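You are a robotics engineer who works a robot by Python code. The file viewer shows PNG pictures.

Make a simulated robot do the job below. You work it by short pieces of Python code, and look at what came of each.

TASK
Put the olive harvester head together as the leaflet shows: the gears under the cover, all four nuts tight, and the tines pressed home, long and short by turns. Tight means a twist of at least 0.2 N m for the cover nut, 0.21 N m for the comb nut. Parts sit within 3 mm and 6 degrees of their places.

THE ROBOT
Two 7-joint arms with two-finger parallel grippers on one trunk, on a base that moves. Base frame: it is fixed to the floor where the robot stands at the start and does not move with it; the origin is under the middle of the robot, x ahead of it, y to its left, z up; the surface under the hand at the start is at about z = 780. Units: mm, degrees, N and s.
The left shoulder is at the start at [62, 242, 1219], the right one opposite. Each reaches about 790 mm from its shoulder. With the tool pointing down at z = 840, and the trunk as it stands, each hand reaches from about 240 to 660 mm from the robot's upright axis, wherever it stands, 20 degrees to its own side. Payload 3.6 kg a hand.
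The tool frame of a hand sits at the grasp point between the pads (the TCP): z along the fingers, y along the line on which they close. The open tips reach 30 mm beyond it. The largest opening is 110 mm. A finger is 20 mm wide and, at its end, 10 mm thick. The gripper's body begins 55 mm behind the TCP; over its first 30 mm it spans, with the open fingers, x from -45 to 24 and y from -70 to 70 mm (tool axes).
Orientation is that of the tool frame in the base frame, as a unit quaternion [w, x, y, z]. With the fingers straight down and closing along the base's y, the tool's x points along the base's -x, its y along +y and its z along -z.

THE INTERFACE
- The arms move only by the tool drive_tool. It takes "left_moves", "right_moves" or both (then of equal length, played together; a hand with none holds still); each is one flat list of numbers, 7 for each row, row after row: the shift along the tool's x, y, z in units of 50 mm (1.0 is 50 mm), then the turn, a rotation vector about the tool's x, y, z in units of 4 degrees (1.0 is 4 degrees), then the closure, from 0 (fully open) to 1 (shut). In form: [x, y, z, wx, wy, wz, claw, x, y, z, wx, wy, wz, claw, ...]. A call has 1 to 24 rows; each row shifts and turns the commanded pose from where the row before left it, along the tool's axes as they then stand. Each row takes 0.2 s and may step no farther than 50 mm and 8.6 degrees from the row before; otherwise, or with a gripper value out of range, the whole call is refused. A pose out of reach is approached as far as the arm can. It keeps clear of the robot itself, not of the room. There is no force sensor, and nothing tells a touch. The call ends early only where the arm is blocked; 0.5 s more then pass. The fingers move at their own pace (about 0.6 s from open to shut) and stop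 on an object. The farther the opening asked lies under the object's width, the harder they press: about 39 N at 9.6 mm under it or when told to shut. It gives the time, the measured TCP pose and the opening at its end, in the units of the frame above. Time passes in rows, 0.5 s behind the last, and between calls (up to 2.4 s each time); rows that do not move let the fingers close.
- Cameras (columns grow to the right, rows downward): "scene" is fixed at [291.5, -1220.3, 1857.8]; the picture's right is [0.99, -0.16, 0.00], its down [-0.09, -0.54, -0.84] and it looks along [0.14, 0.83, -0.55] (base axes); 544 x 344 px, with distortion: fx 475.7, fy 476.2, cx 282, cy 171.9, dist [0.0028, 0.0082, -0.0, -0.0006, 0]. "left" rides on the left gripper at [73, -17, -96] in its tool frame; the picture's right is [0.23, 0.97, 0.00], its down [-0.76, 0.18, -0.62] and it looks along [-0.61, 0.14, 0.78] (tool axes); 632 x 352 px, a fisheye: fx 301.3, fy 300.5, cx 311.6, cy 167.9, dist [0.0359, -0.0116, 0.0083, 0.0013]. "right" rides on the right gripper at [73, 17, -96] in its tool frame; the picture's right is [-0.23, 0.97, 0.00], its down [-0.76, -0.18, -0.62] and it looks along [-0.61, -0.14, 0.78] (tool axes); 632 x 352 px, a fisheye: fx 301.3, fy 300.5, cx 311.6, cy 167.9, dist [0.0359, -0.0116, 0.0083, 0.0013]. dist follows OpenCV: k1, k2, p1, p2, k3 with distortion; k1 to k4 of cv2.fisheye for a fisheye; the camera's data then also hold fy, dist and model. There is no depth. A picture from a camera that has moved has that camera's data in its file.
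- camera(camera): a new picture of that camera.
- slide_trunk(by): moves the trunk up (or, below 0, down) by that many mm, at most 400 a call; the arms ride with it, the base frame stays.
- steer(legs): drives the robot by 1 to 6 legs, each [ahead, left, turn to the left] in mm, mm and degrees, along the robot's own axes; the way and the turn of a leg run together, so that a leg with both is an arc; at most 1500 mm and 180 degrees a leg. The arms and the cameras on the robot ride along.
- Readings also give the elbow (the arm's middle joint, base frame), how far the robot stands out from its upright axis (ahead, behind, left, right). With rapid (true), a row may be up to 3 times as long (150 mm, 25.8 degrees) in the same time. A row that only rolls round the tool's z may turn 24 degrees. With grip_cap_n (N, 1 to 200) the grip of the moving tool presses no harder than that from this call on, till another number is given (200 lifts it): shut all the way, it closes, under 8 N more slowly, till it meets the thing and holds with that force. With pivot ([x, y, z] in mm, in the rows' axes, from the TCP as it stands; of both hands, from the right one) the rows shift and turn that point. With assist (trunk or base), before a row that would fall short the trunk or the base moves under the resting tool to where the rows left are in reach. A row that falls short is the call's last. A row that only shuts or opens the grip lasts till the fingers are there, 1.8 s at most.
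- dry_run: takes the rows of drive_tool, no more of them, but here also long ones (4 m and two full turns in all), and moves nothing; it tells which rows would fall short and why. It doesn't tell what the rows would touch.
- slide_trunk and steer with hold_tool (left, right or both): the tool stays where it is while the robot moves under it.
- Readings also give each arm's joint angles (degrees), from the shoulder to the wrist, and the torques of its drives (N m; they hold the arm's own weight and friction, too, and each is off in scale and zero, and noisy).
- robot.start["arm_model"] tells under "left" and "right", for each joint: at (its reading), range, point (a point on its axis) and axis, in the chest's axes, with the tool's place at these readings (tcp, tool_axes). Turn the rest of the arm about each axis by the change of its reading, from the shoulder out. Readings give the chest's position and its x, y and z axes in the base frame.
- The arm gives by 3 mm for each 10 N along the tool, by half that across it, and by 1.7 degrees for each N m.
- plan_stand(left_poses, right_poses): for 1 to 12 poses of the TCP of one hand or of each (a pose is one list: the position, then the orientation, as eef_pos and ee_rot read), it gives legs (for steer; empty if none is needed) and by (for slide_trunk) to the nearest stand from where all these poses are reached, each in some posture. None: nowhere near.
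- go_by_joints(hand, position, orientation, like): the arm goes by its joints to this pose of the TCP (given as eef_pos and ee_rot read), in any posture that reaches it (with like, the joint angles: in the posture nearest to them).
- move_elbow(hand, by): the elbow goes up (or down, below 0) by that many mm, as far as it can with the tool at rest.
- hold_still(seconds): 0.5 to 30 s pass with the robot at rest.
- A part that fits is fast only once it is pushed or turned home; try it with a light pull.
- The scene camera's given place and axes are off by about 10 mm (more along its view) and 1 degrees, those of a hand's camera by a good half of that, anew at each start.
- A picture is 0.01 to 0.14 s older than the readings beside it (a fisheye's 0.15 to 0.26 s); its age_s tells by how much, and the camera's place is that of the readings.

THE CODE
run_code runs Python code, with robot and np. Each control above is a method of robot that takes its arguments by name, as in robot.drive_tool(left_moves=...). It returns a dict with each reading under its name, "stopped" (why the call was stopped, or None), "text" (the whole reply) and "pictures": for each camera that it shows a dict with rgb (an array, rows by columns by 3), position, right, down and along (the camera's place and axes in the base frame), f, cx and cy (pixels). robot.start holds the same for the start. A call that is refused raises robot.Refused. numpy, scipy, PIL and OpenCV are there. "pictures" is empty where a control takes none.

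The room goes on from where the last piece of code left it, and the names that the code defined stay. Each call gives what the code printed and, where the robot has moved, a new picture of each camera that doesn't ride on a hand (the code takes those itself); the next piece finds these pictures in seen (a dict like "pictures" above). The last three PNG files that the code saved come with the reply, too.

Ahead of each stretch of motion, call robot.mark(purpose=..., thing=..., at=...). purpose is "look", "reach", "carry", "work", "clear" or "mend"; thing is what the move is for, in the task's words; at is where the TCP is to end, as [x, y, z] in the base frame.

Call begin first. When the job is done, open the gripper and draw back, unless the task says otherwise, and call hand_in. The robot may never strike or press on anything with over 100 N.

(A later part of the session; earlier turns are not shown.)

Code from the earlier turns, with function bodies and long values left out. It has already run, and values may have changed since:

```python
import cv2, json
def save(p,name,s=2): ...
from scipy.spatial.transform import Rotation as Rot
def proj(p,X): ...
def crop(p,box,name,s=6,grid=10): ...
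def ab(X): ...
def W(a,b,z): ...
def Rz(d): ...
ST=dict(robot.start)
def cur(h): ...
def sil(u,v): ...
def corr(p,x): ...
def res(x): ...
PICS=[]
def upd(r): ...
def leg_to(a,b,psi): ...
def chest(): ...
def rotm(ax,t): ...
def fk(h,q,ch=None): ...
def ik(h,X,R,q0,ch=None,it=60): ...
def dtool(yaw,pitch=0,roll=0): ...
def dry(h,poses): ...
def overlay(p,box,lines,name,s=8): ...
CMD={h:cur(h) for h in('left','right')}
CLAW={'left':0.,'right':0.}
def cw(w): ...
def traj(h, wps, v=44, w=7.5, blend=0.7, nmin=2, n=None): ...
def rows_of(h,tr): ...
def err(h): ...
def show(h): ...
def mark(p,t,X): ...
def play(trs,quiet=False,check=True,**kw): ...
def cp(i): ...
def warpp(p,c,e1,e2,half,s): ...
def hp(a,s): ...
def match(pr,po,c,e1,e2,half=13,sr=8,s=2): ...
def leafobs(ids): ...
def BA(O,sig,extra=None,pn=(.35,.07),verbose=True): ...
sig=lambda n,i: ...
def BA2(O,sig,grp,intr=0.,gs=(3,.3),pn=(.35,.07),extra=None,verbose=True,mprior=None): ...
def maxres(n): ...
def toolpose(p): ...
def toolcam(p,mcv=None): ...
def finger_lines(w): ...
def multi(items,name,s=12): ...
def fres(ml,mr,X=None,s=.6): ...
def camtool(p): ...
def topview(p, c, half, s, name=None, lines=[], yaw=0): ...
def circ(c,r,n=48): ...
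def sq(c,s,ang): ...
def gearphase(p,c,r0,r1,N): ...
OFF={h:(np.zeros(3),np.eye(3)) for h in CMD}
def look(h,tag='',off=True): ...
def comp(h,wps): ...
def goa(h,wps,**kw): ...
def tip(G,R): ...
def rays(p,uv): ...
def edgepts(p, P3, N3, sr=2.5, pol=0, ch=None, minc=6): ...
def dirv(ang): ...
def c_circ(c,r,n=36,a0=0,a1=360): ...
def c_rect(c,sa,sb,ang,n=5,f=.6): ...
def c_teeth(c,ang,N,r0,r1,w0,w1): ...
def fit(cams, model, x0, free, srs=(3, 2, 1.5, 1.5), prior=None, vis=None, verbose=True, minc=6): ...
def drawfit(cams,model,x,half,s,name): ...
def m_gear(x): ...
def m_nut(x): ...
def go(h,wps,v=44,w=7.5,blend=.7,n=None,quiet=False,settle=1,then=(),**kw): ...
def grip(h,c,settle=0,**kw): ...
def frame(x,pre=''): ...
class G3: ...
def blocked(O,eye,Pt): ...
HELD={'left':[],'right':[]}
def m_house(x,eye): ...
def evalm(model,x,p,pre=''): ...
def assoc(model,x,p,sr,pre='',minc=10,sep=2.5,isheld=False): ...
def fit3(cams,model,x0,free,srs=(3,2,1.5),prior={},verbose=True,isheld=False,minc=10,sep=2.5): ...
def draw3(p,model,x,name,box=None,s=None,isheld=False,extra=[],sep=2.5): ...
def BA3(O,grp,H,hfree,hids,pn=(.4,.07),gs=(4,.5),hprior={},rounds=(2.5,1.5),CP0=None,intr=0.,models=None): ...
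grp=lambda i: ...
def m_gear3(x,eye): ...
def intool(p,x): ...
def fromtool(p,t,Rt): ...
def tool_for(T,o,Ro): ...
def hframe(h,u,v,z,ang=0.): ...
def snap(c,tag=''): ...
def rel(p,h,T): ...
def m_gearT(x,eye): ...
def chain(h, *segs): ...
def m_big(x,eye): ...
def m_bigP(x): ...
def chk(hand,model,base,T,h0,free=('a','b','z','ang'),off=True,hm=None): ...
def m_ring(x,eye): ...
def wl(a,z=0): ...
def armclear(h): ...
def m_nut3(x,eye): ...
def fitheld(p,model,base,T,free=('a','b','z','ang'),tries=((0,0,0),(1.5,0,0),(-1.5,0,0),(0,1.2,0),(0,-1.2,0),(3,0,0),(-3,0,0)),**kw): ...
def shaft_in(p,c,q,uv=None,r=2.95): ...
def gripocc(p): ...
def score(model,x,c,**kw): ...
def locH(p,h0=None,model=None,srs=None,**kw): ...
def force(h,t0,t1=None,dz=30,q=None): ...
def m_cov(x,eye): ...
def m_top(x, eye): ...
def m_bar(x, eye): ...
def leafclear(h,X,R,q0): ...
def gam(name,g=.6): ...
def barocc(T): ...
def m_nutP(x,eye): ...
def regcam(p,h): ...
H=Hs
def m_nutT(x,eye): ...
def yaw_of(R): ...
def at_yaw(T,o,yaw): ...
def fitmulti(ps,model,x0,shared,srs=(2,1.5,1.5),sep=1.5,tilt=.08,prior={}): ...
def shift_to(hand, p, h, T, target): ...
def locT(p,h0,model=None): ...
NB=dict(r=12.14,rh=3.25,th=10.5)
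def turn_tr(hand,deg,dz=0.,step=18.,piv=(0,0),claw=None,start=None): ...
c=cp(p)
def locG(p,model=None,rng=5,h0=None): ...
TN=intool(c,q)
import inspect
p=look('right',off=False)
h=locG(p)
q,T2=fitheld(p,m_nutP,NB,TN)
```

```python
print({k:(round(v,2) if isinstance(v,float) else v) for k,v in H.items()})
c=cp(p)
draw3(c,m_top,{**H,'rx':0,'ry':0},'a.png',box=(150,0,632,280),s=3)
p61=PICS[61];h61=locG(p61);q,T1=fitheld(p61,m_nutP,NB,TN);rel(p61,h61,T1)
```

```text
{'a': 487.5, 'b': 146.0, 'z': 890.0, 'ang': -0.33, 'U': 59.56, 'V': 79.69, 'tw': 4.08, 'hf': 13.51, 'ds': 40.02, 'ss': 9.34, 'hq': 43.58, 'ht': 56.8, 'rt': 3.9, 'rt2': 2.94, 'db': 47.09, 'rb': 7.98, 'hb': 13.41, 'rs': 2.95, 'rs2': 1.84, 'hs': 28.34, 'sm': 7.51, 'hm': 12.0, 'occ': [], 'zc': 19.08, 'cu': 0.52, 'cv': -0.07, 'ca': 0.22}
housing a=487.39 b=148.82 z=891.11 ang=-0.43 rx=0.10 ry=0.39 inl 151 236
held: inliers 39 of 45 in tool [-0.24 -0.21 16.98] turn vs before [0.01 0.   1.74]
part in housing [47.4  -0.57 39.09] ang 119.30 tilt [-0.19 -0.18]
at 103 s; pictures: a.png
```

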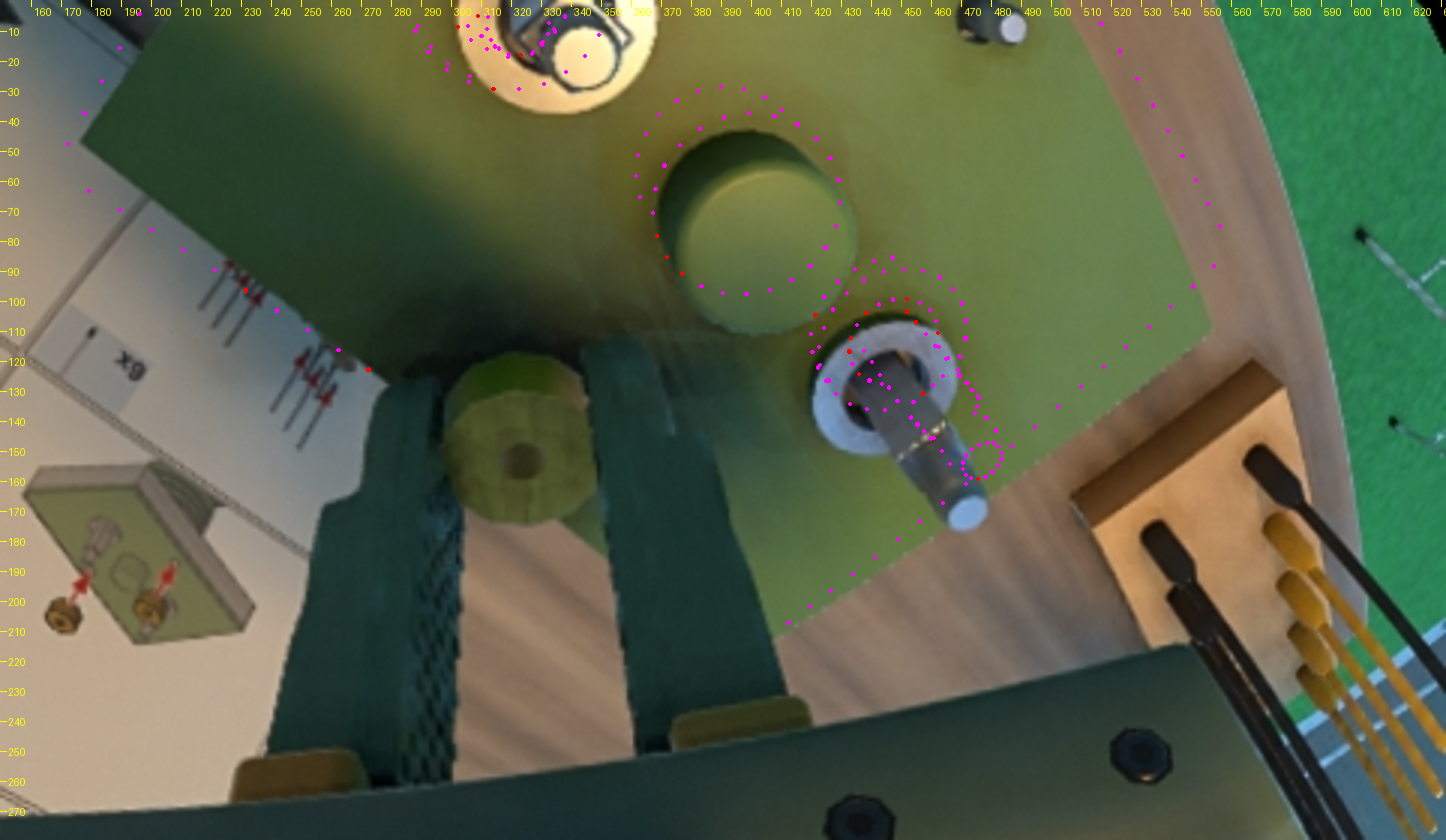

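```python
p=look('right',off=False);h=locG(p);print(p.get('age_s'))
q,T2=fitheld(p,m_nutP,NB,TN);rel(p,h,T2);rel(p,h,TN)
draw3(cp(p),m_top,h,'a.png',box=(150,0,632,280),s=3)
multi([(PICS[61],(323,145),40),(p,(323,145),40)],'b.png',s=8) if False else None
```

```text
pic 63 right act [535.88 147.15 945.57] off [ 2.55 -0.02  0.28] [ 0.18 -0.22 -0.36] rd-cam [-0.21  1.49  1.33]
housing a=492.99 b=150.00 z=892.25 ang=-0.88 rx=0.23 ry=0.21 inl 42 256
0.232
held: inliers 32 of 45 in tool [-0.68 -0.22 17.69] turn vs before [0.01 0.   1.51]
part in housing [43.46 -1.59 35.81] ang 29.96 tilt [-0.47  0.08]
part in housing [43.9  -1.27 35.19] ang 31.47 tilt [-0.46  0.08]
at 103 s; pictures: a.png
```

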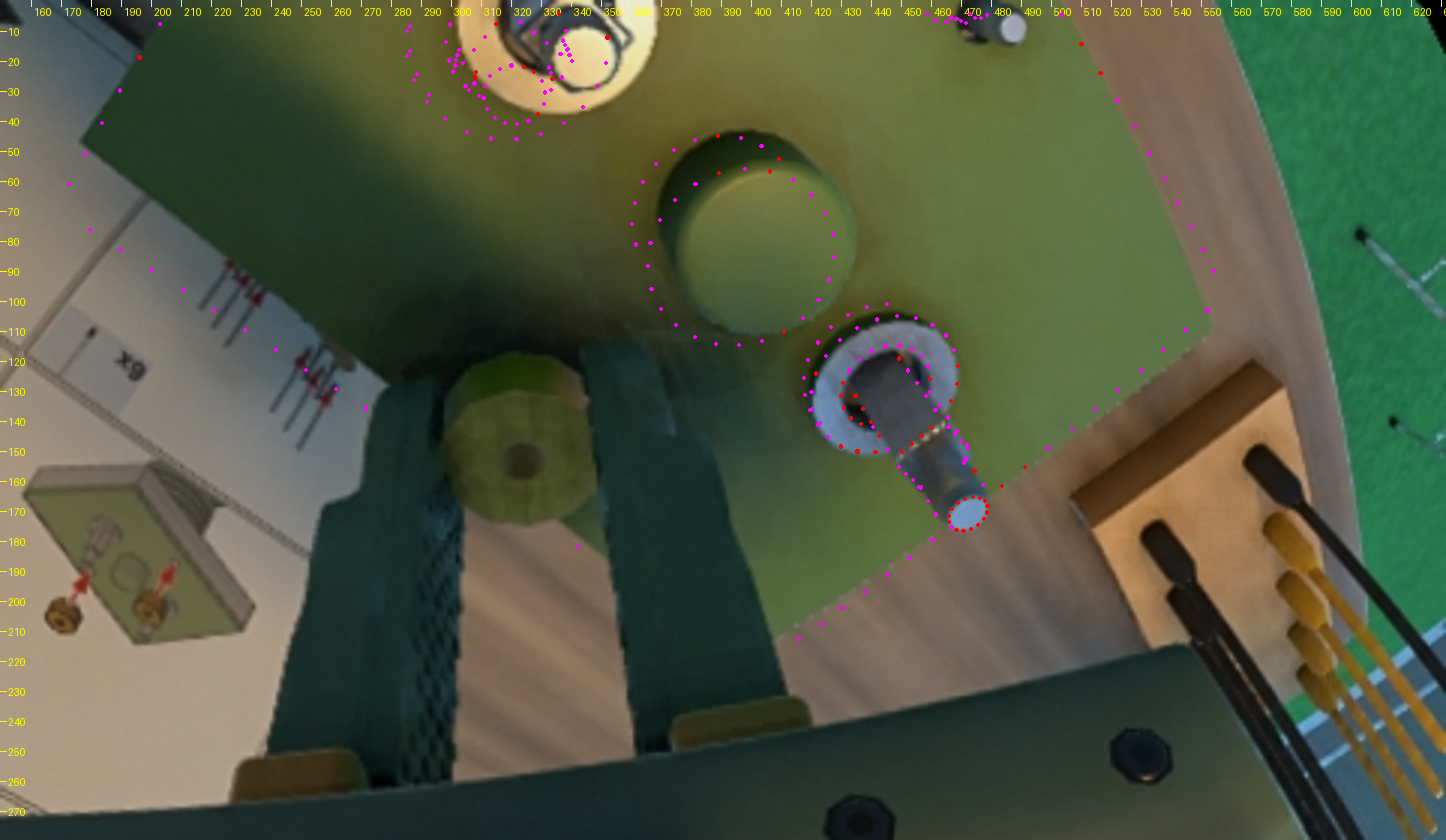

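```python
def rotpic(p,deg,piv=None):
    q=dict(p);X,R=camtool(p);Q=Rz(deg);X=X if piv is None else piv
    for k in('right','down','along'): q[k]=Q@np.array(p[k])
    q['position']=X+Q@(np.array(p['position'])-X);return q
print([k for k in p.keys()])
for d in(3,5,7,9):
    pr=rotpic(p,d);h=locG(pr,rng=4)
```

```text
['position', 'right', 'down', 'along', 'f', 'cx', 'cy', 'fy', 'dist', 'model', 'age_s', 'rgb', 'cam', 'tag', 'tcp', 'q', 'w', 'id', 'held']
housing a=491.31 b=150.26 z=889.98 ang=-1.23 rx=0.19 ry=-0.19 inl 73 263
housing a=489.81 b=148.89 z=889.84 ang=-1.15 rx=0.21 ry=-0.02 inl 148 263
housing a=489.77 b=147.28 z=889.84 ang=0.85 rx=0.21 ry=-0.03 inl 148 263
housing a=488.63 b=146.69 z=888.68 ang=1.29 rx=0.01 ry=-0.05 inl 74 248
at 103 s; pictures: none, as the robot has not moved
```

```python
pr=rotpic(p,5.8);h=locG(pr,rng=3);rel(pr,h,TN);rel(p61,h61,TN)
draw3(cp(pr),m_top,h,'a.png',box=(150,0,632,280),s=3)
multi([(p61,(280,100,370,190)),(p,(280,100,370,190))],'b.png',s=8)
```

```text
housing a=489.79 b=148.24 z=889.85 ang=-0.35 rx=0.22 ry=-0.03 inl 149 263
part in housing [47.14  0.22 37.39] ang 36.75 tilt [-0.21  0.05]
part in housing [46.75  0.16 37.76] ang 121.04 tilt [-0.18 -0.18]
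at 103 s; pictures: a.png, b.png
```

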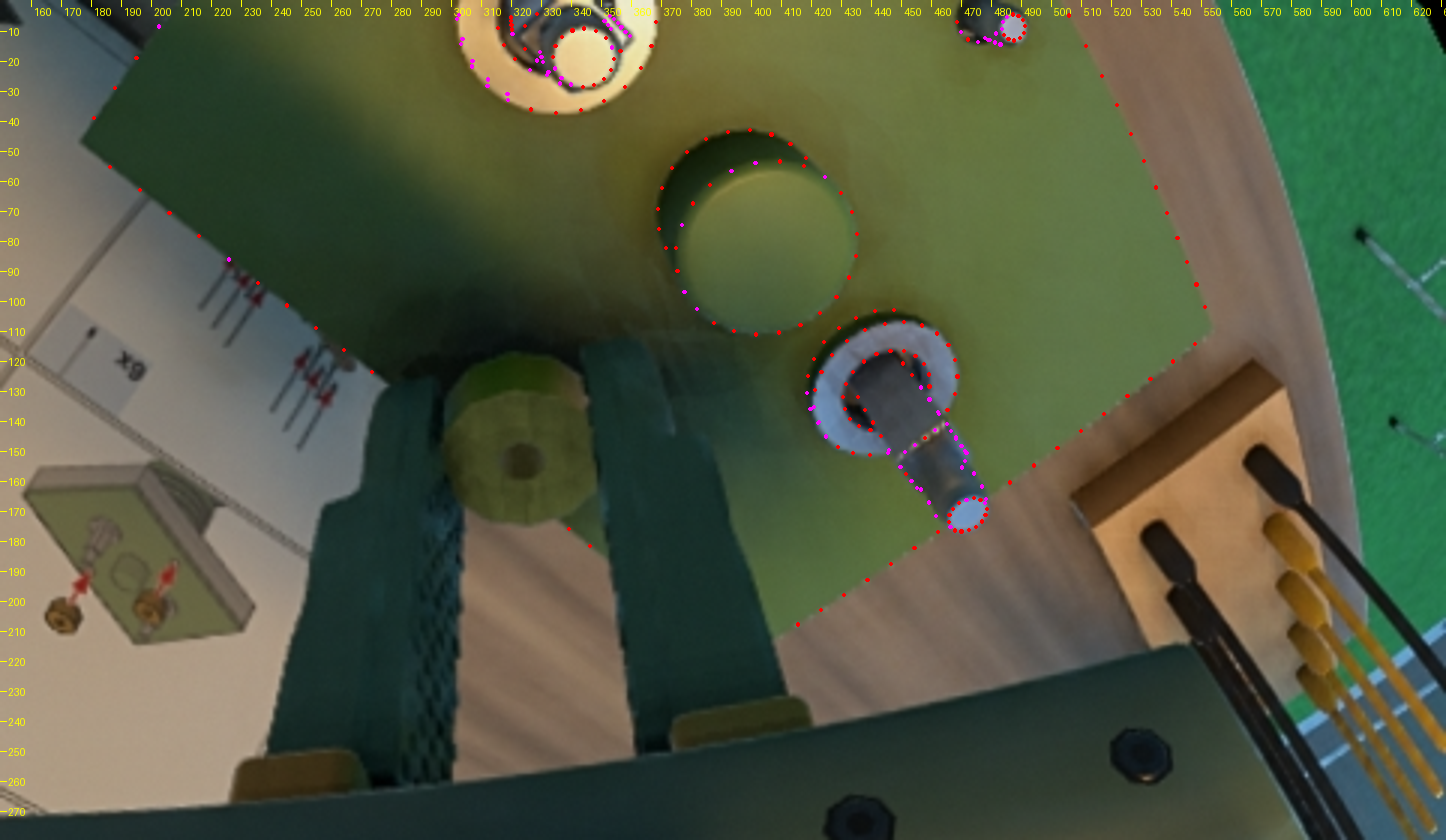

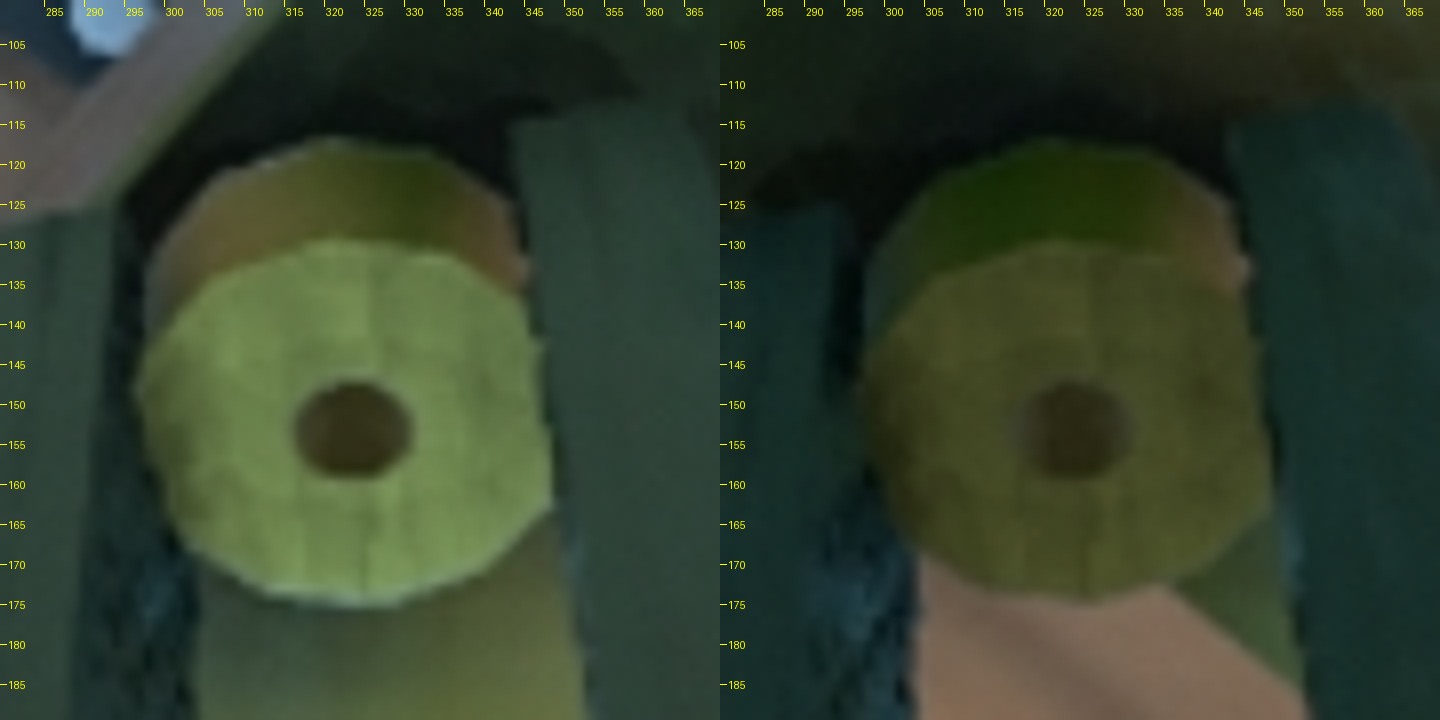

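```python
def turn2(hand,deg,d=(0,0,0),step=22.,piv=(0,0),claw=None,start=None):
    X,R=start or CMD[hand];n=max(2,int(np.ceil(abs(deg)/step+.8)));vel=np.minimum(1,np.minimum(np.arange(n)+1,n-np.arange(n))*.6);f=np.cumsum(vel)/vel.sum()
    pv=X+R@np.array([piv[0],piv[1],0.]);tr=[];d=W(*d)
    for k in f:
        Rk=R@Rz(deg*k);tr.append((pv-Rk@np.array([piv[0],piv[1],0.])+d*k,Rk,CLAW[hand] if claw is None else claw))
    return tr
print(W(1,0,0))
tr=turn2('right',142,(1.2,.4,.5));tr+=[tr[-1]]
mark('work','cover nut',tr[-1][0])
r=play({'right':tr},rapid=True,grip_cap_n=28)
p=look('right',off=False);h=locG(p);rel(p,h,TN);fitheld(p,m_nutP,NB,TN);save(p,'a.png',2)
```

```text
[0.91 0.41 0.  ]
right t 105.4 ab [534.99 147.63 947.1 ] yaw -90.2 err [0.46 0.07 1.31] [ 0.19  0.12 -0.16] w 21.6 
   q [118.8, -11.9, -135.8, 80.7, 144.5, -57.6, 173.3] tq [19.51, 2.09, 4.58, -2.54, 0.12, -0.15, 0.09] elb [ 425.08  -59.32 1309.4 ] chest z 1220.2
   roll room [[10.0, -360.0]]
pic 64 right act [534.9  146.18 945.35] off [ 0.36 -1.39 -0.44] [ 0.15  0.12 -0.08] rd-cam [0.1  1.45 1.75]
housing a=487.79 b=145.34 z=890.70 ang=-0.13 rx=0.03 ry=0.06 inl 130 215
part in housing [46.66 -0.19 36.39] ang -111.00 tilt [ 0.1  -0.12]
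held: inliers 33 of 47 in tool [-0.38 -0.18 16.33] turn vs before [-0.    0.    0.99]
at 105 s; pictures: scene, a.png
```

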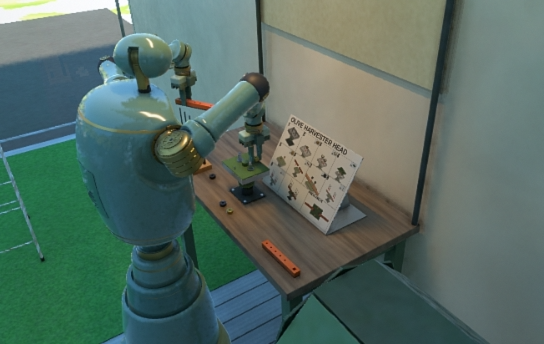

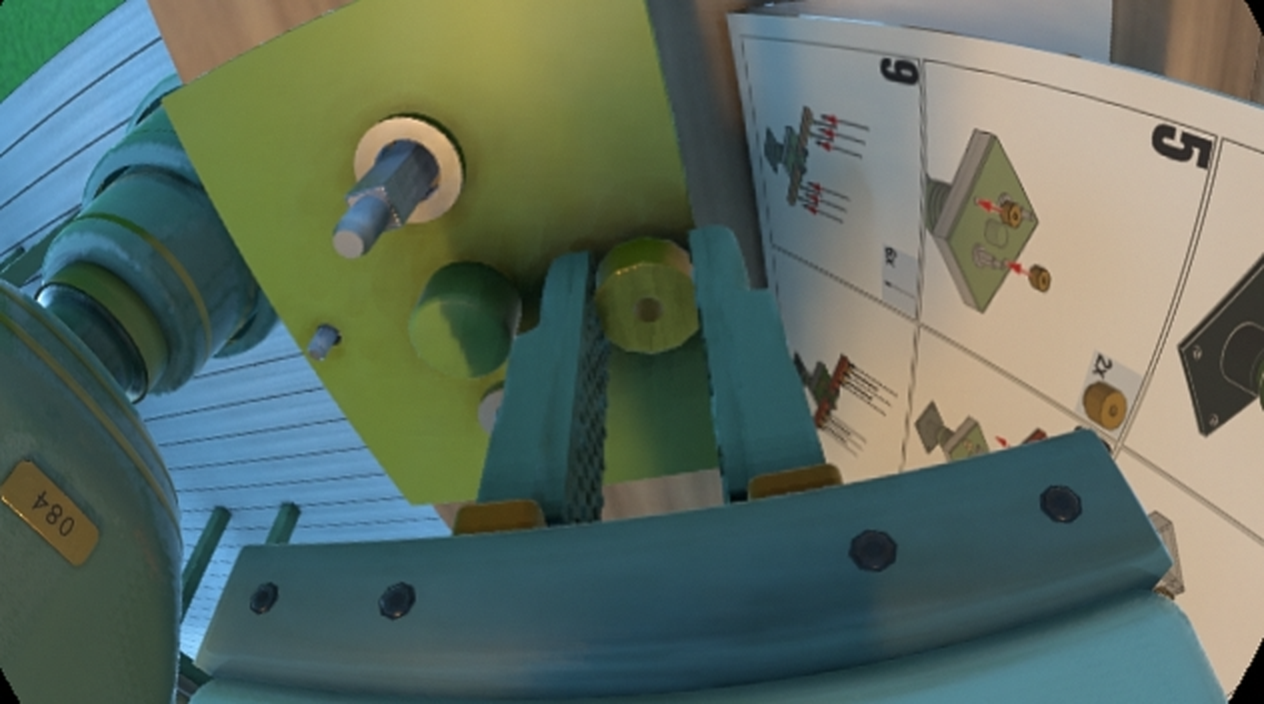

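```python
X,R=CMD['right'];X1=X+W(0,0,.3)
tr=[(X,R,cw(34))]+turn2('right',-360,(0,0,.3),claw=cw(34),step=23);tr+=[tr[-1]]
mark('work','cover nut',tr[-1][0])
HELD_nut=HELD['right'];print(HELD_nut)
r=play({'right':tr},rapid=True);HELD['right']=[]
p=look('right',off=False);h=locG(p);rel(p,h,TN);save(p,'a.png',2);armclear('right')
```

```text
[('c', array([-0.4, -0.4]), 13.9, 16.4, 31.5)]
right t 109.9 ab [534.89 148.12 946.6 ] yaw -89.9 err [0.35 0.55 0.51] [0.   0.   0.09] w 33.5 
   q [77.7, 1.8, -80.4, 80.3, 108.8, -117.0, -155.3] tq [20.21, -3.11, 6.85, 1.4, 0.04, 0.19, 0.12] elb [ 436.04 -122.78 1118.1 ] chest z 1219.5
   roll room [[360.0, -20.0]]
pic 65 right act [534.02 146.97 945.09] off [-0.51 -0.6  -1.  ] [-0.14  0.04  0.03] rd-cam [0.86 1.15 1.51]
housing a=486.68 b=146.51 z=890.76 ang=-0.30 rx=-0.20 ry=0.17 inl 131 271
part in housing [46.85 -0.67 36.16] ang -110.71 tilt [-0.09 -0.06]
forearm axis to leaflet edge 221 wrist [ 534.91  148.18 1136.55]
at 110 s; pictures: scene, a.png
```

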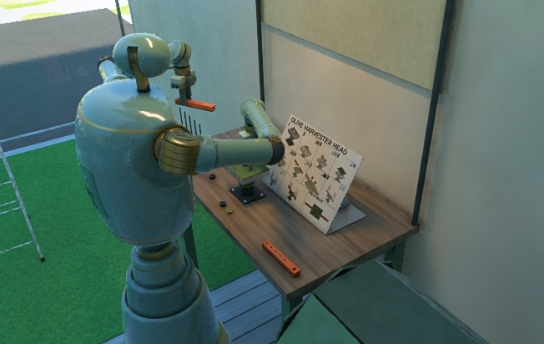

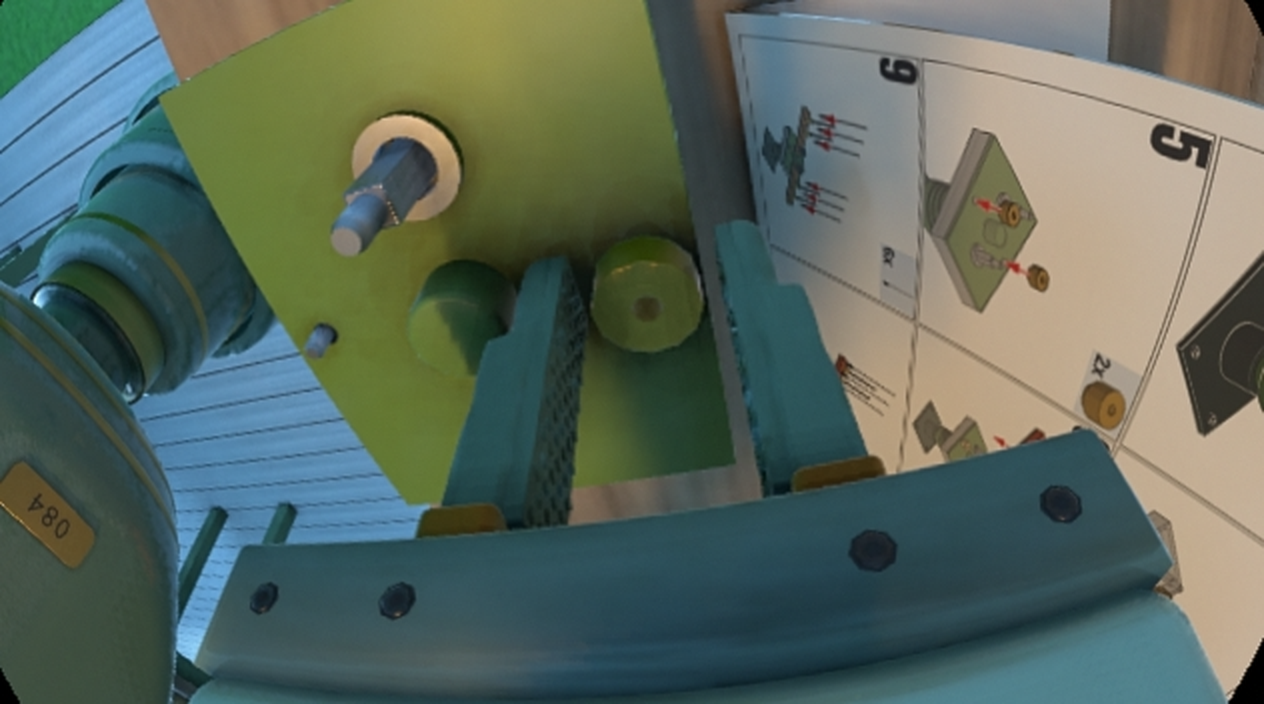

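```python
def nutz(p,h,u,v,z0,base=NB,model=None,verbose=True):
    # height of the nut's top with its axis held on the stud
    c=cp(p);best=None;model=model or m_nutP
    for dz in(-2,-1,0,1,2):
      for an in(0,10,20):
        o=ab(hframe(h,u,v,z0+dz)[0]);x={**base,'a':o[0],'b':o[1],'z':o[2],'ang':an,'rx':0,'ry':0}
        q=fit3([c],model,x,['a','b','z','ang'],sep=0,prior={'a':.02,'b':.02},verbose=False,isheld=True)
        ok,e,n,vis,uv=assoc(model,q,c,1.5,isheld=True,sep=0);sc=(np.abs(((uv[ok]-e)*n).sum(1))<.4).sum()
        if best is None or sc>best[0]:best=(sc,vis.sum(),q)
    q=best[2];o,Ro=frame(h);t=Ro.T@(frame(q)[0]-o)
    if verbose:print('nut',t,'ang %.1f'%(q['ang']%30),'inl',best[0],best[1])
    return q
q=nutz(p,h,47.1,0,36.5);print(NB)
draw3(cp(p),m_nutP,q,'a.png',box=(280,100,370,190),s=10,isheld=True,sep=0)
q61=nutz(p61,h61,47.1,0,36.5);hr=locG(pr,rng=3);nutz(pr,hr,47.1,0,36.5);h64=locG(PICS[64]);nutz(PICS[64],h64,47.1,0,36.5)
crop(p,(530,180,575,225),'b.png',16,5)
```

```text
nut [46.76  0.01 37.47] ang 10.5 inl 47 71
{'r': 12.14, 'rh': 3.25, 'th': 10.5}
nut [47.08 -0.21 38.43] ang 29.9 inl 40 47
housing a=489.79 b=148.24 z=889.85 ang=-0.35 rx=0.22 ry=-0.03 inl 149 263
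nut [47.1   0.01 37.57] ang 14.0 inl 30 48
housing a=487.79 b=145.34 z=890.70 ang=-0.13 rx=0.03 ry=0.06 inl 130 215
nut [47.08  0.01 37.46] ang 8.9 inl 22 46
at 110 s; pictures: a.png, b.png
```

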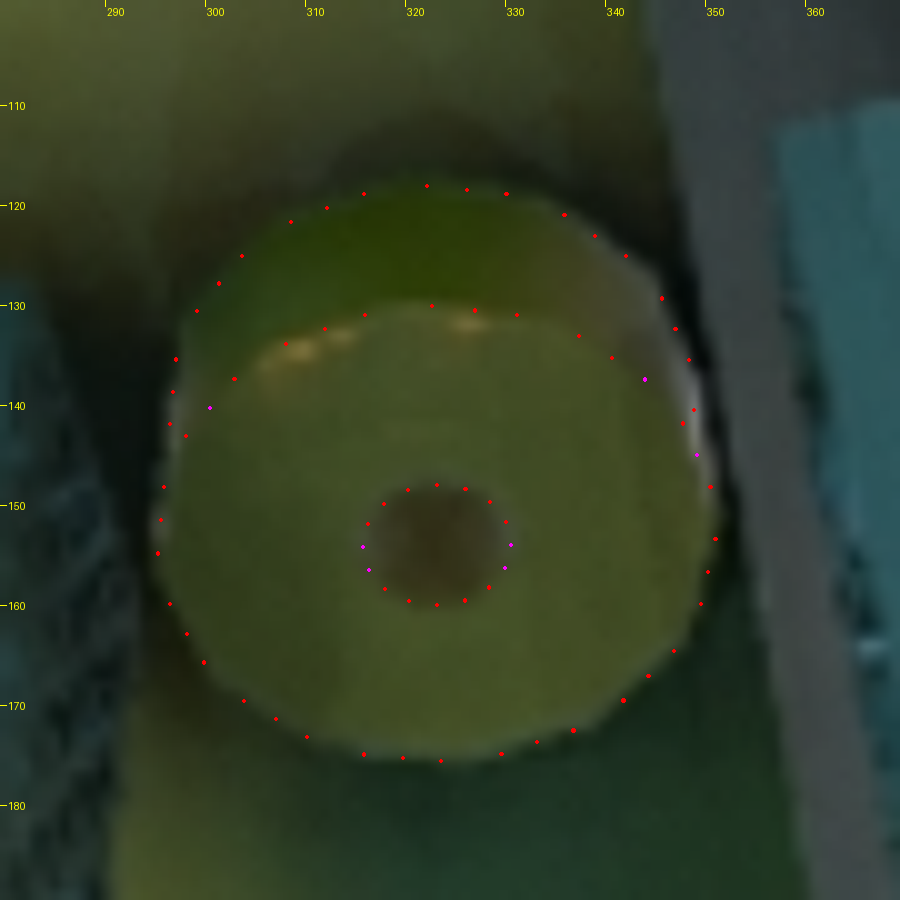

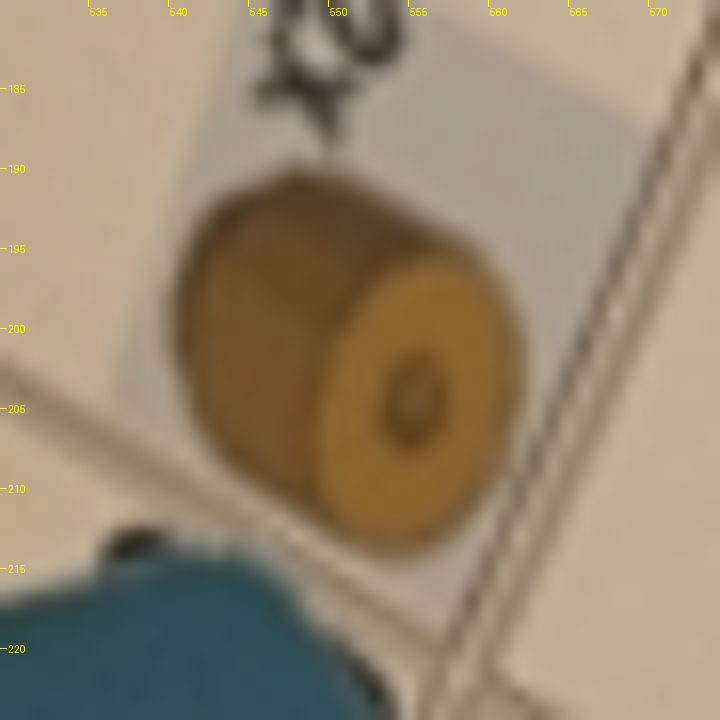

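```python
def stroke(hand,degs,lim=.33,dzs=-.3,sgn=1):
    for dg in degs:
        tr=turn2(hand,dg,(0,0,dzs*dg/120));r=play({hand:tr},quiet=True,rapid=True)
        e=cur(hand)[0]-CMD[hand][0];lag=np.degrees(Rot.from_matrix(cur(hand)[1].T@CMD[hand][1]).as_rotvec())[2]
        tq=ST[hand+'_joint torques'];print('t',ST['t'],'yaw %.0f'%yaw_of(CMD[hand][1]),'tq',tq[4:],'lag %.2f'%lag,'w',ST[hand+'_grip_width'],'err',ab(e),'j7',ST[hand+'_joint angles'][6],[r[k] for k in r if 'joints allow' in k and hand in k])
        if tq[6]>lim: return True
    return False
mark('work','cover nut',CMD['right'][0])
grip('right',1.0);HELD['right']=HELD_nut
done=stroke('right',[120,120,120]);print(done)
p=look('right',off=False);save(p,'a.png',2)
```

```text
right t 111.3 ab [535.09 147.37 947.1 ] yaw -89.9 err [ 0.56 -0.2   1.01] [-0.06  0.1   0.09] w 21.1 
   q [77.8, 1.8, -80.4, 80.2, 109.0, -117.1, -155.4] tq [20.05, -2.62, 6.79, 1.37, -0.17, 0.23, 0.11] elb [ 438.19 -123.87 1121.  ] chest z 1219.5
   roll room [[360.0, -20.0]]
t 113.2 yaw 150 tq [0.01, -0.06, 0.16] lag -0.00 w 21.1 err [0.09 0.23 0.91] j7 -40.8 [[250.0, -140.0]]
t 115.2 yaw 30 tq [0.03, -0.07, 0.16] lag -0.34 w 21.1 err [ 2.21 -0.18 -0.69] j7 71.7 [[130.0, -260.0]]
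t 117.0 yaw -90 tq [0.05, -0.16, 0.01] lag -0.00 w 21.1 err [ 0.19 -0.03 -0.69] j7 173.2 [[10.0, -360.0]]
False
pic 66 right act [533.79 146.36 944.75] off [-0.74 -1.21 -0.44] [0.08 0.17 0.04] rd-cam [ 0.94  1.18 -0.25]
at 117 s; pictures: scene, a.png
```

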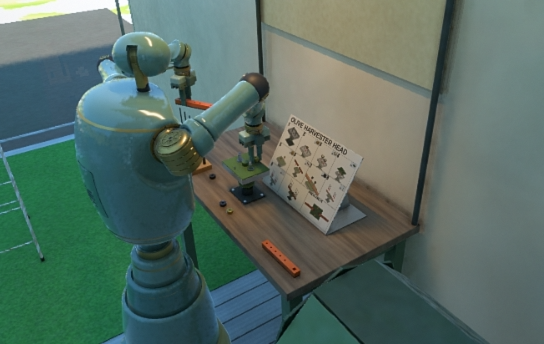

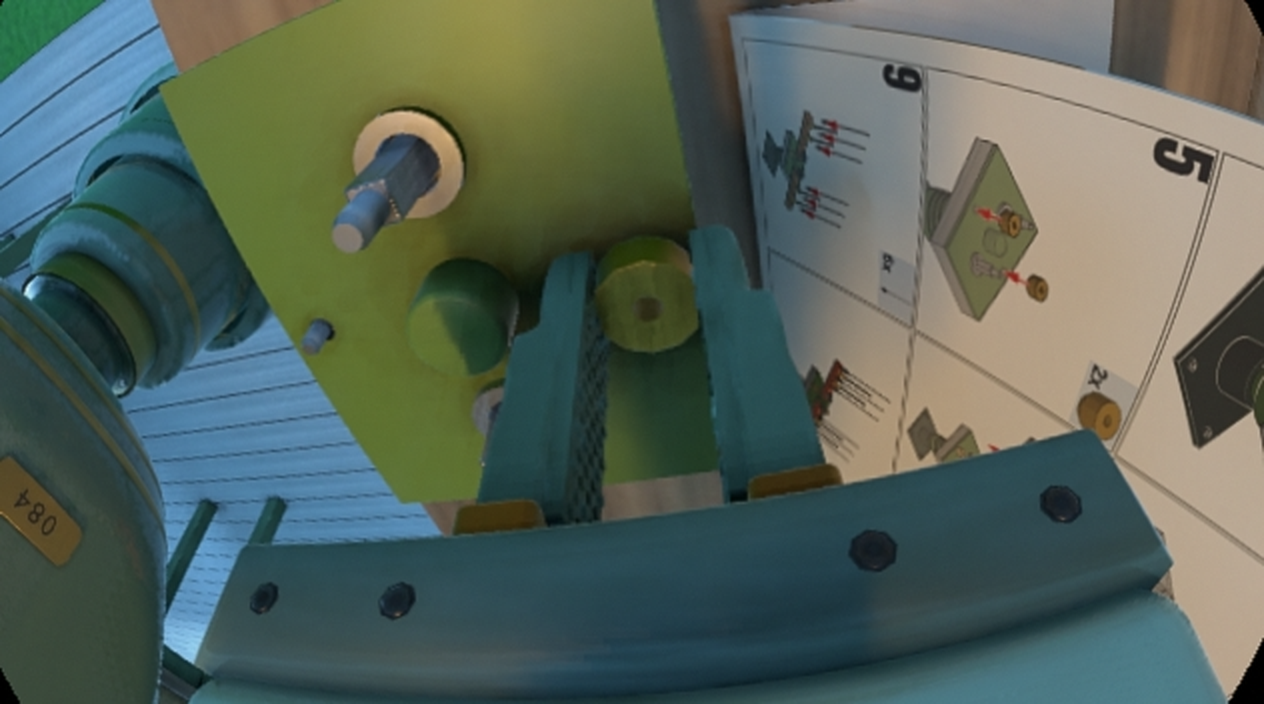

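```python
h=locG(p);rel(p,h,TN);q=nutz(p,h,47.1,0,36.5);fitheld(p,m_nutP,NB,TN)
multi([(PICS[64],(280,100,370,190)),(p,(280,100,370,190))],'b.png',s=8)
```

```text
housing a=486.57 b=146.93 z=891.18 ang=-1.59 rx=-0.03 ry=0.20 inl 133 213
part in housing [46.69 -0.47 35.42] ang -109.41 tilt [ 0.02 -0.12]
nut [46.81 -0.01 36.51] ang 6.6 inl 30 45
held: inliers 32 of 45 in tool [-0.25 -0.21 16.52] turn vs before [-0.   0.   0.7]
at 117 s; pictures: b.png
```

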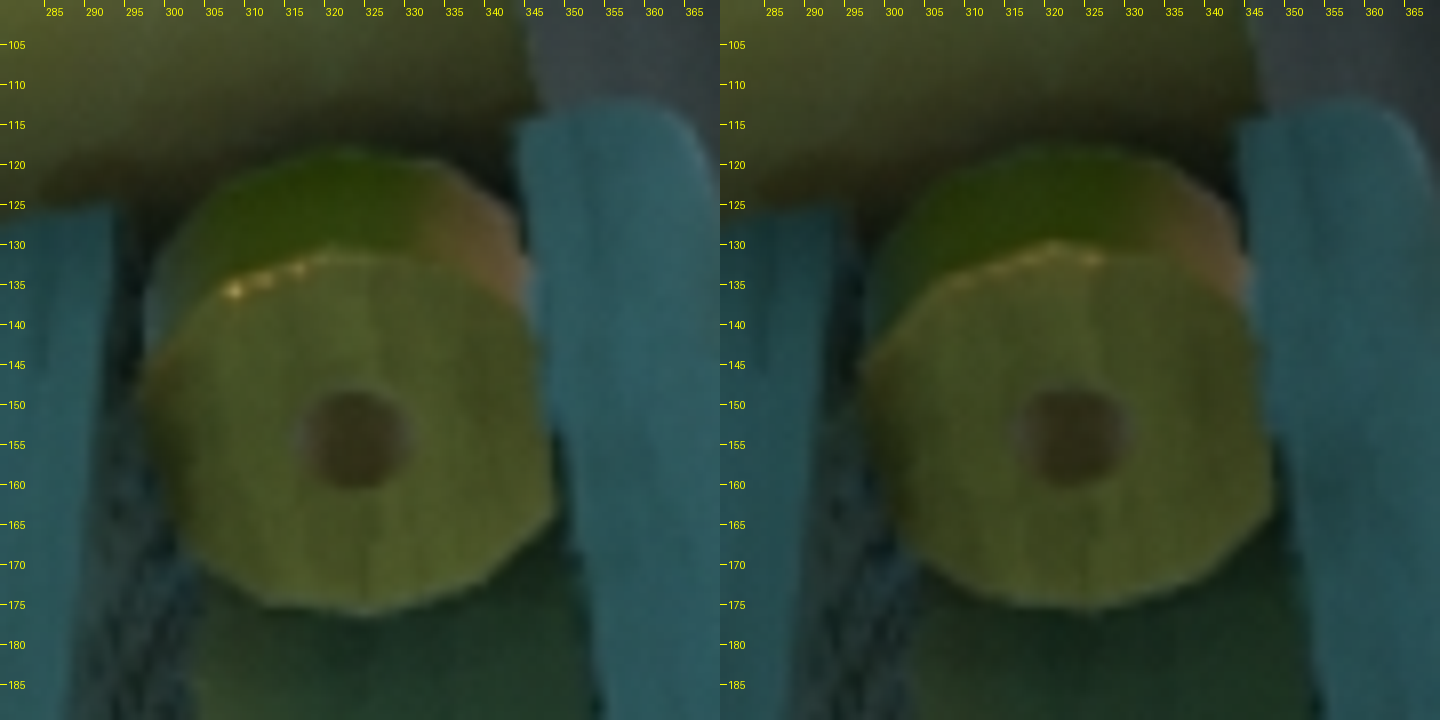

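```python
def rewind(hand,deg=360,wopen=34,d=(0,0,0)):
    X,R=CMD[hand];tr=[(X,R,cw(wopen))]+turn2(hand,-deg,d,claw=cw(wopen),step=23.5)
    tr+=[(tr[-1][0],tr[-1][1],1.0)]
    r=play({hand:tr},rapid=True,quiet=True);print('regripped t',ST['t'],'w',ST[hand+'_grip_width'],'tq7',ST[hand+'_joint torques'][6],'err',ab(cur(hand)[0]-CMD[hand][0]))
mark('work','cover nut',CMD['right'][0])
rewind('right',360,d=(.3,0,0))
p=look('right',off=False);h=locG(p);q=nutz(p,h,47.1,0,36.)
done=stroke('right',[180,180]);print(done)
p=look('right',off=False);h=locG(p);q=nutz(p,h,47.1,0,35.5);save(p,'a.png',2)
```

```text
regripped t 121.9 w 21.9 tq7 0.16 err [ 2.29 -0.8   0.91]
pic 67 right act [535.25 145.08 947.02] off [ 0.41 -2.49  1.83] [-0.17  0.35  0.23] rd-cam [ 1.88  1.69 -0.92]
housing a=487.91 b=145.26 z=891.84 ang=-0.35 rx=-0.02 ry=0.11 inl 138 221
nut [47.09  0.   36.54] ang 7.6 inl 28 46
t 124.1 yaw 90 tq [0.31, -0.12, 0.11] lag -0.26 w 21.9 err [ 0.49 -0.41  0.46] j7 16.4 [[190.0, -200.0]]
t 126.4 yaw -90 tq [-0.09, 0.43, 0.15] lag -0.58 w 21.9 err [ 0.44 -1.49  1.11] j7 172.8 [[10.0, -360.0]]
False
pic 68 right act [534.5  145.18 945.11] off [-0.33 -2.39  0.82] [ 0.24  0.03 -0.49] rd-cam [0.77 0.9  0.29]
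housing a=487.45 b=146.09 z=891.01 ang=-0.89 rx=0.10 ry=0.01 inl 136 220
nut [46.79 -0.   35.46] ang 15.3 inl 39 48
at 126 s; pictures: scene, a.png
```

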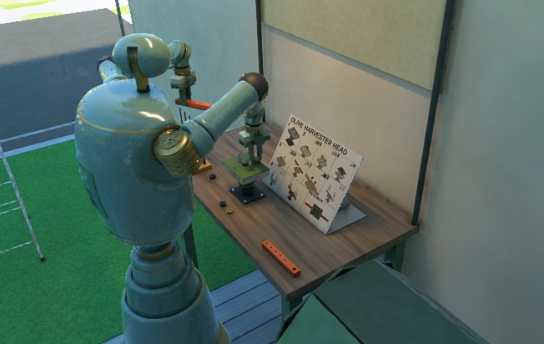

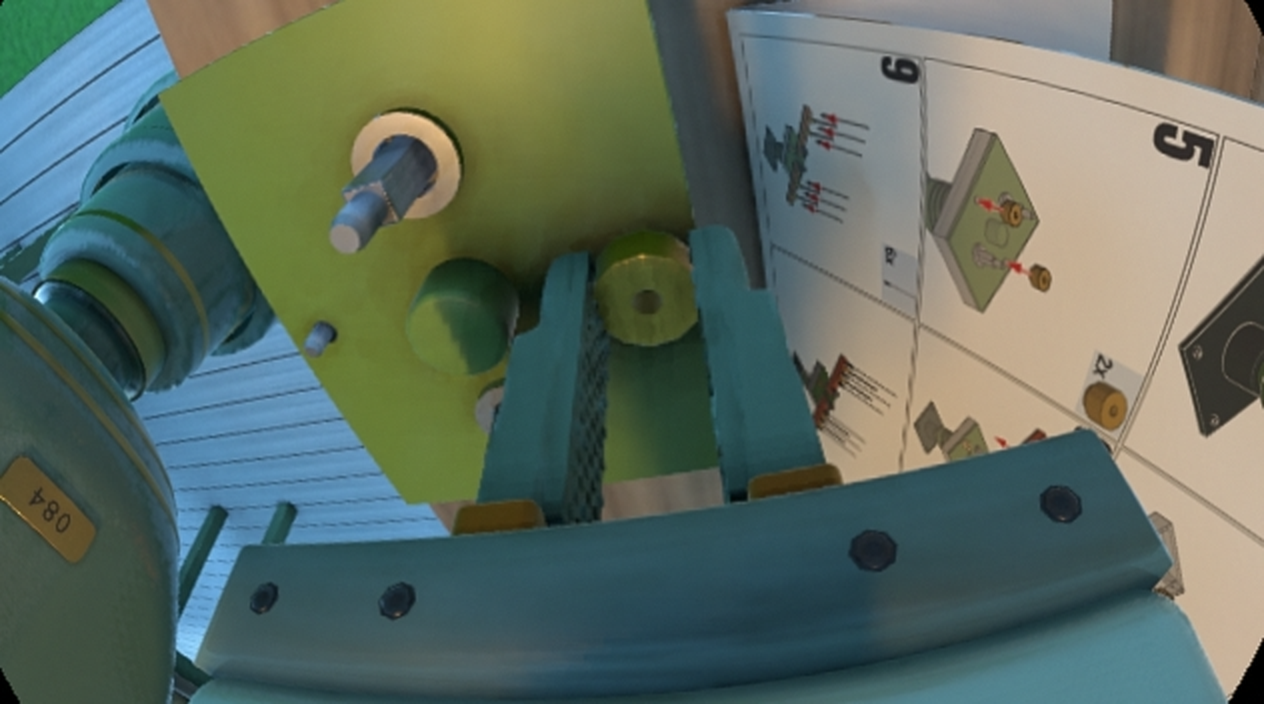

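```python
mark('work','cover nut',CMD['right'][0])
rewind('right',360,d=(.3,-.3,-.5))
p=look('right',off=False);h=locG(p);q=nutz(p,h,47.1,0,35.5)
done=stroke('right',[120,120,120]);print(done)
p=look('right',off=False);h=locG(p);q=nutz(p,h,47.1,0,34.5);save(p,'a.png',2)
```

```text
regripped t 130.9 w 21.3 tq7 0.11 err [ 0.94 -1.12  0.81]
pic 69 right act [535.09 144.95 945.17] off [-0.05 -2.32  1.38] [-0.17  0.16  0.18] rd-cam [ 0.99  1.2  -0.57]
housing a=487.91 b=145.06 z=891.75 ang=-0.15 rx=-0.14 ry=0.10 inl 128 222
nut [47.09  0.01 35.57] ang 9.2 inl 30 46
t 132.7 yaw 150 tq [-0.37, 0.03, 0.17] lag -0.23 w 21.3 err [0.29 0.83 1.51] j7 -40.6 [[250.0, -140.0]]
t 134.4 yaw 30 tq [0.17, -0.08, 0.16] lag 0.01 w 21.3 err [0.87 0.89 0.71] j7 71.7 [[130.0, -260.0]]
t 136.2 yaw -90 tq [-0.01, 0.45, 0.12] lag -0.16 w 21.3 err [-0.46 -0.81 -0.39] j7 173.0 [[10.0, -360.0]]
False
pic 70 right act [534.   145.54 943.32] off [-1.14 -1.73  0.43] [-0.14  0.16 -0.07] rd-cam [ 0.68  0.92 -0.82]
housing a=486.76 b=147.29 z=890.76 ang=-2.14 rx=-0.18 ry=0.11 inl 143 212
nut [46.83 -0.01 34.65] ang 7.7 inl 35 45
at 136 s; pictures: scene, a.png
```

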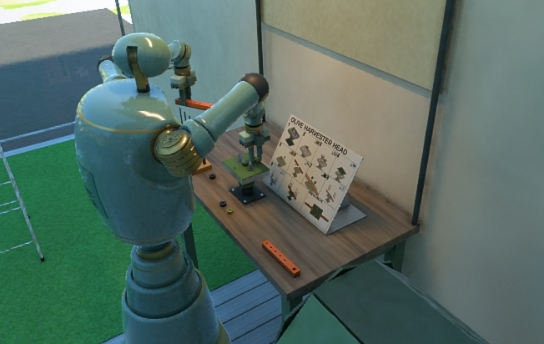

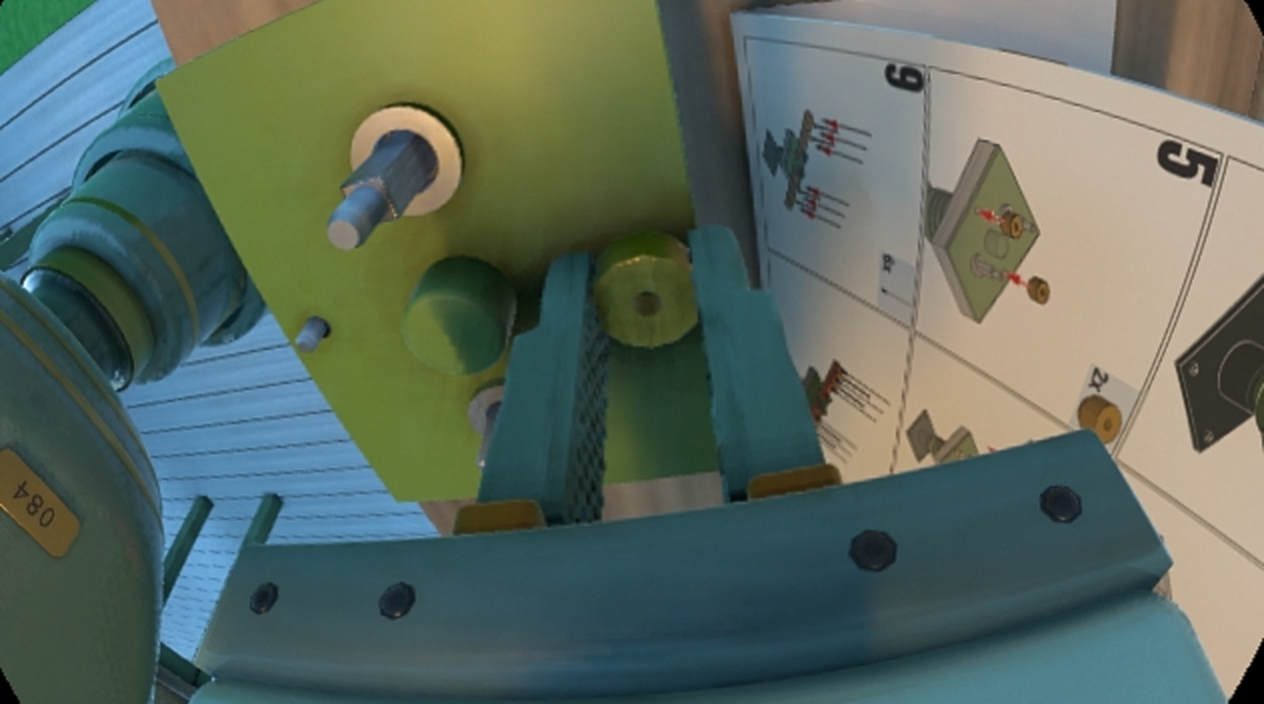

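```python
mark('work','cover nut',CMD['right'][0])
rewind('right',360,d=(0,0,0.2))
p=look('right',off=False);h=locG(p);q=nutz(p,h,47.1,0,34.5)
done=stroke('right',[120,120,120]);print(done)
p=look('right',off=False);h=locG(p);q=nutz(p,h,47.1,0,33.5);save(p,'a.png',2)
```

```text
regripped t 141.0 w 21.3 tq7 0.06 err [-0.16  0.81  2.71]
pic 71 right act [534.9  147.39 944.09] off [-0.24  0.12  1.  ] [ 0.18  0.09 -0.01] rd-cam [0.08 0.69 1.71]
housing a=487.80 b=146.58 z=890.82 ang=-0.38 rx=0.03 ry=0.01 inl 127 209
nut [47.09  0.   34.57] ang 9.0 inl 27 46
t 143.0 yaw 150 tq [0.3, 0.06, 0.49] lag 0.34 w 21.5 err [-0.52  0.98  2.81] j7 -41.3 [[250.0, -140.0]]
True
pic 72 right act [533.39 146.54 943.66] off [-1.75 -0.73  0.87] [-0.05  0.    0.48] rd-cam [1.22 1.71 1.94]
housing a=485.66 b=147.78 z=890.48 ang=-0.65 rx=-0.06 ry=0.34 inl 129 217
nut [47.1  -0.15 34.74] ang 10.7 inl 39 47
at 143 s; pictures: scene, a.png
```

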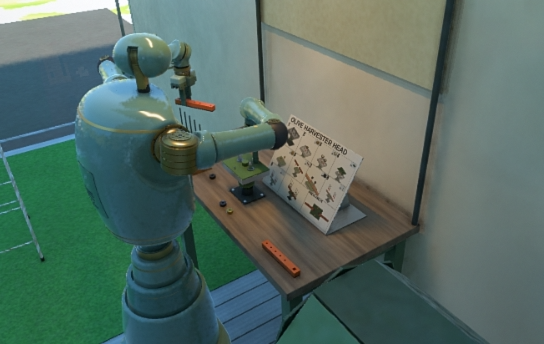

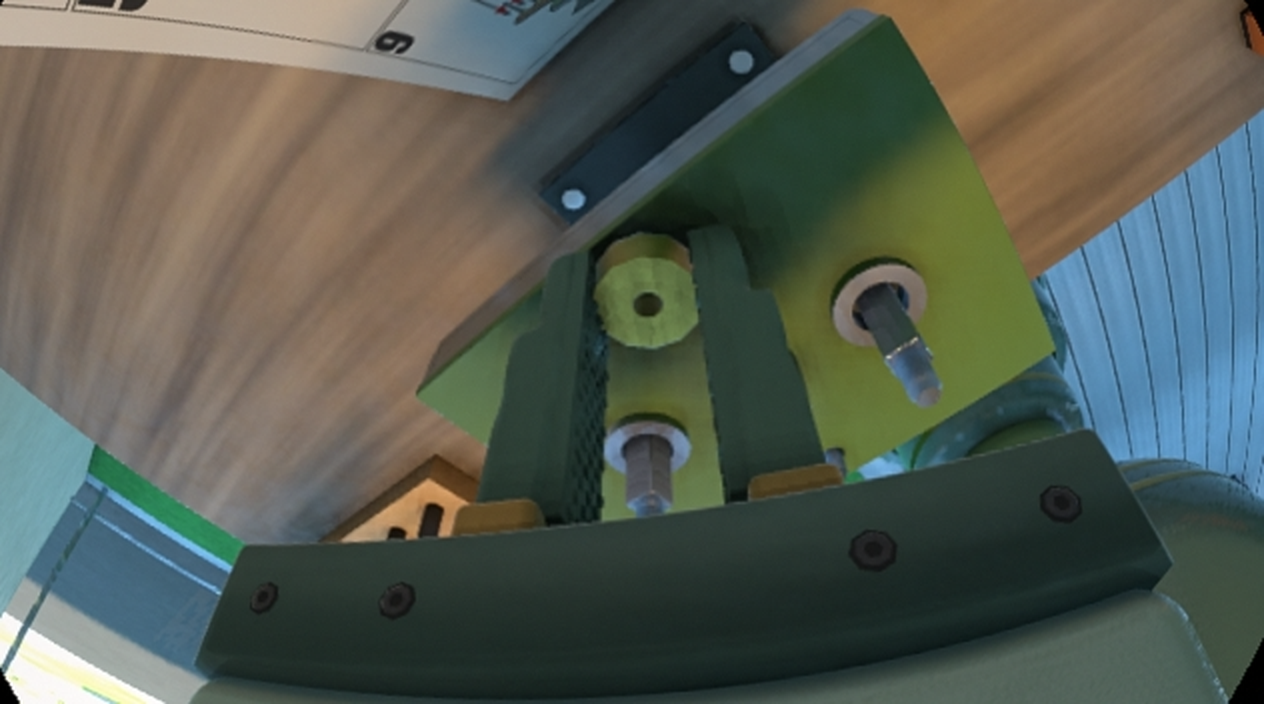

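```python
q72,T72=fitheld(p,m_nutP,NB,TN);q71,T71=fitheld(PICS[71],m_nutP,NB,TN)
mark('work','cover nut',CMD['right'][0])
stroke('right',[10],dzs=0)
p=look('right',off=False);fitheld(p,m_nutP,NB,TN)
multi([(PICS[71],(285,105,365,185)),(PICS[72],(285,105,365,185)),(p,(285,105,365,185))],'b.png',s=6)
```

```text
held: inliers 43 of 48 in tool [-0.27 -0.23 18.13] turn vs before [ 0.    0.   -0.93]
held: inliers 28 of 45 in tool [-0.92 -0.32 18.41] turn vs before [-0.01  0.    2.67]
t 143.8 yaw 140 tq [-0.12, 0.04, 0.38] lag 0.21 w 22.6 err [-0.38  0.8   2.71] j7 -31.9 [[240.0, -150.0]]
pic 73 right act [534.22 146.6  944.46] off [-0.92 -0.67  1.67] [0.16 0.13 0.27] rd-cam [0.53 1.47 1.04]
held: inliers 41 of 49 in tool [-0.29 -0.15 17.83] turn vs before [ -0.04  -0.01 -10.34]
at 144 s; pictures: scene, b.png
```

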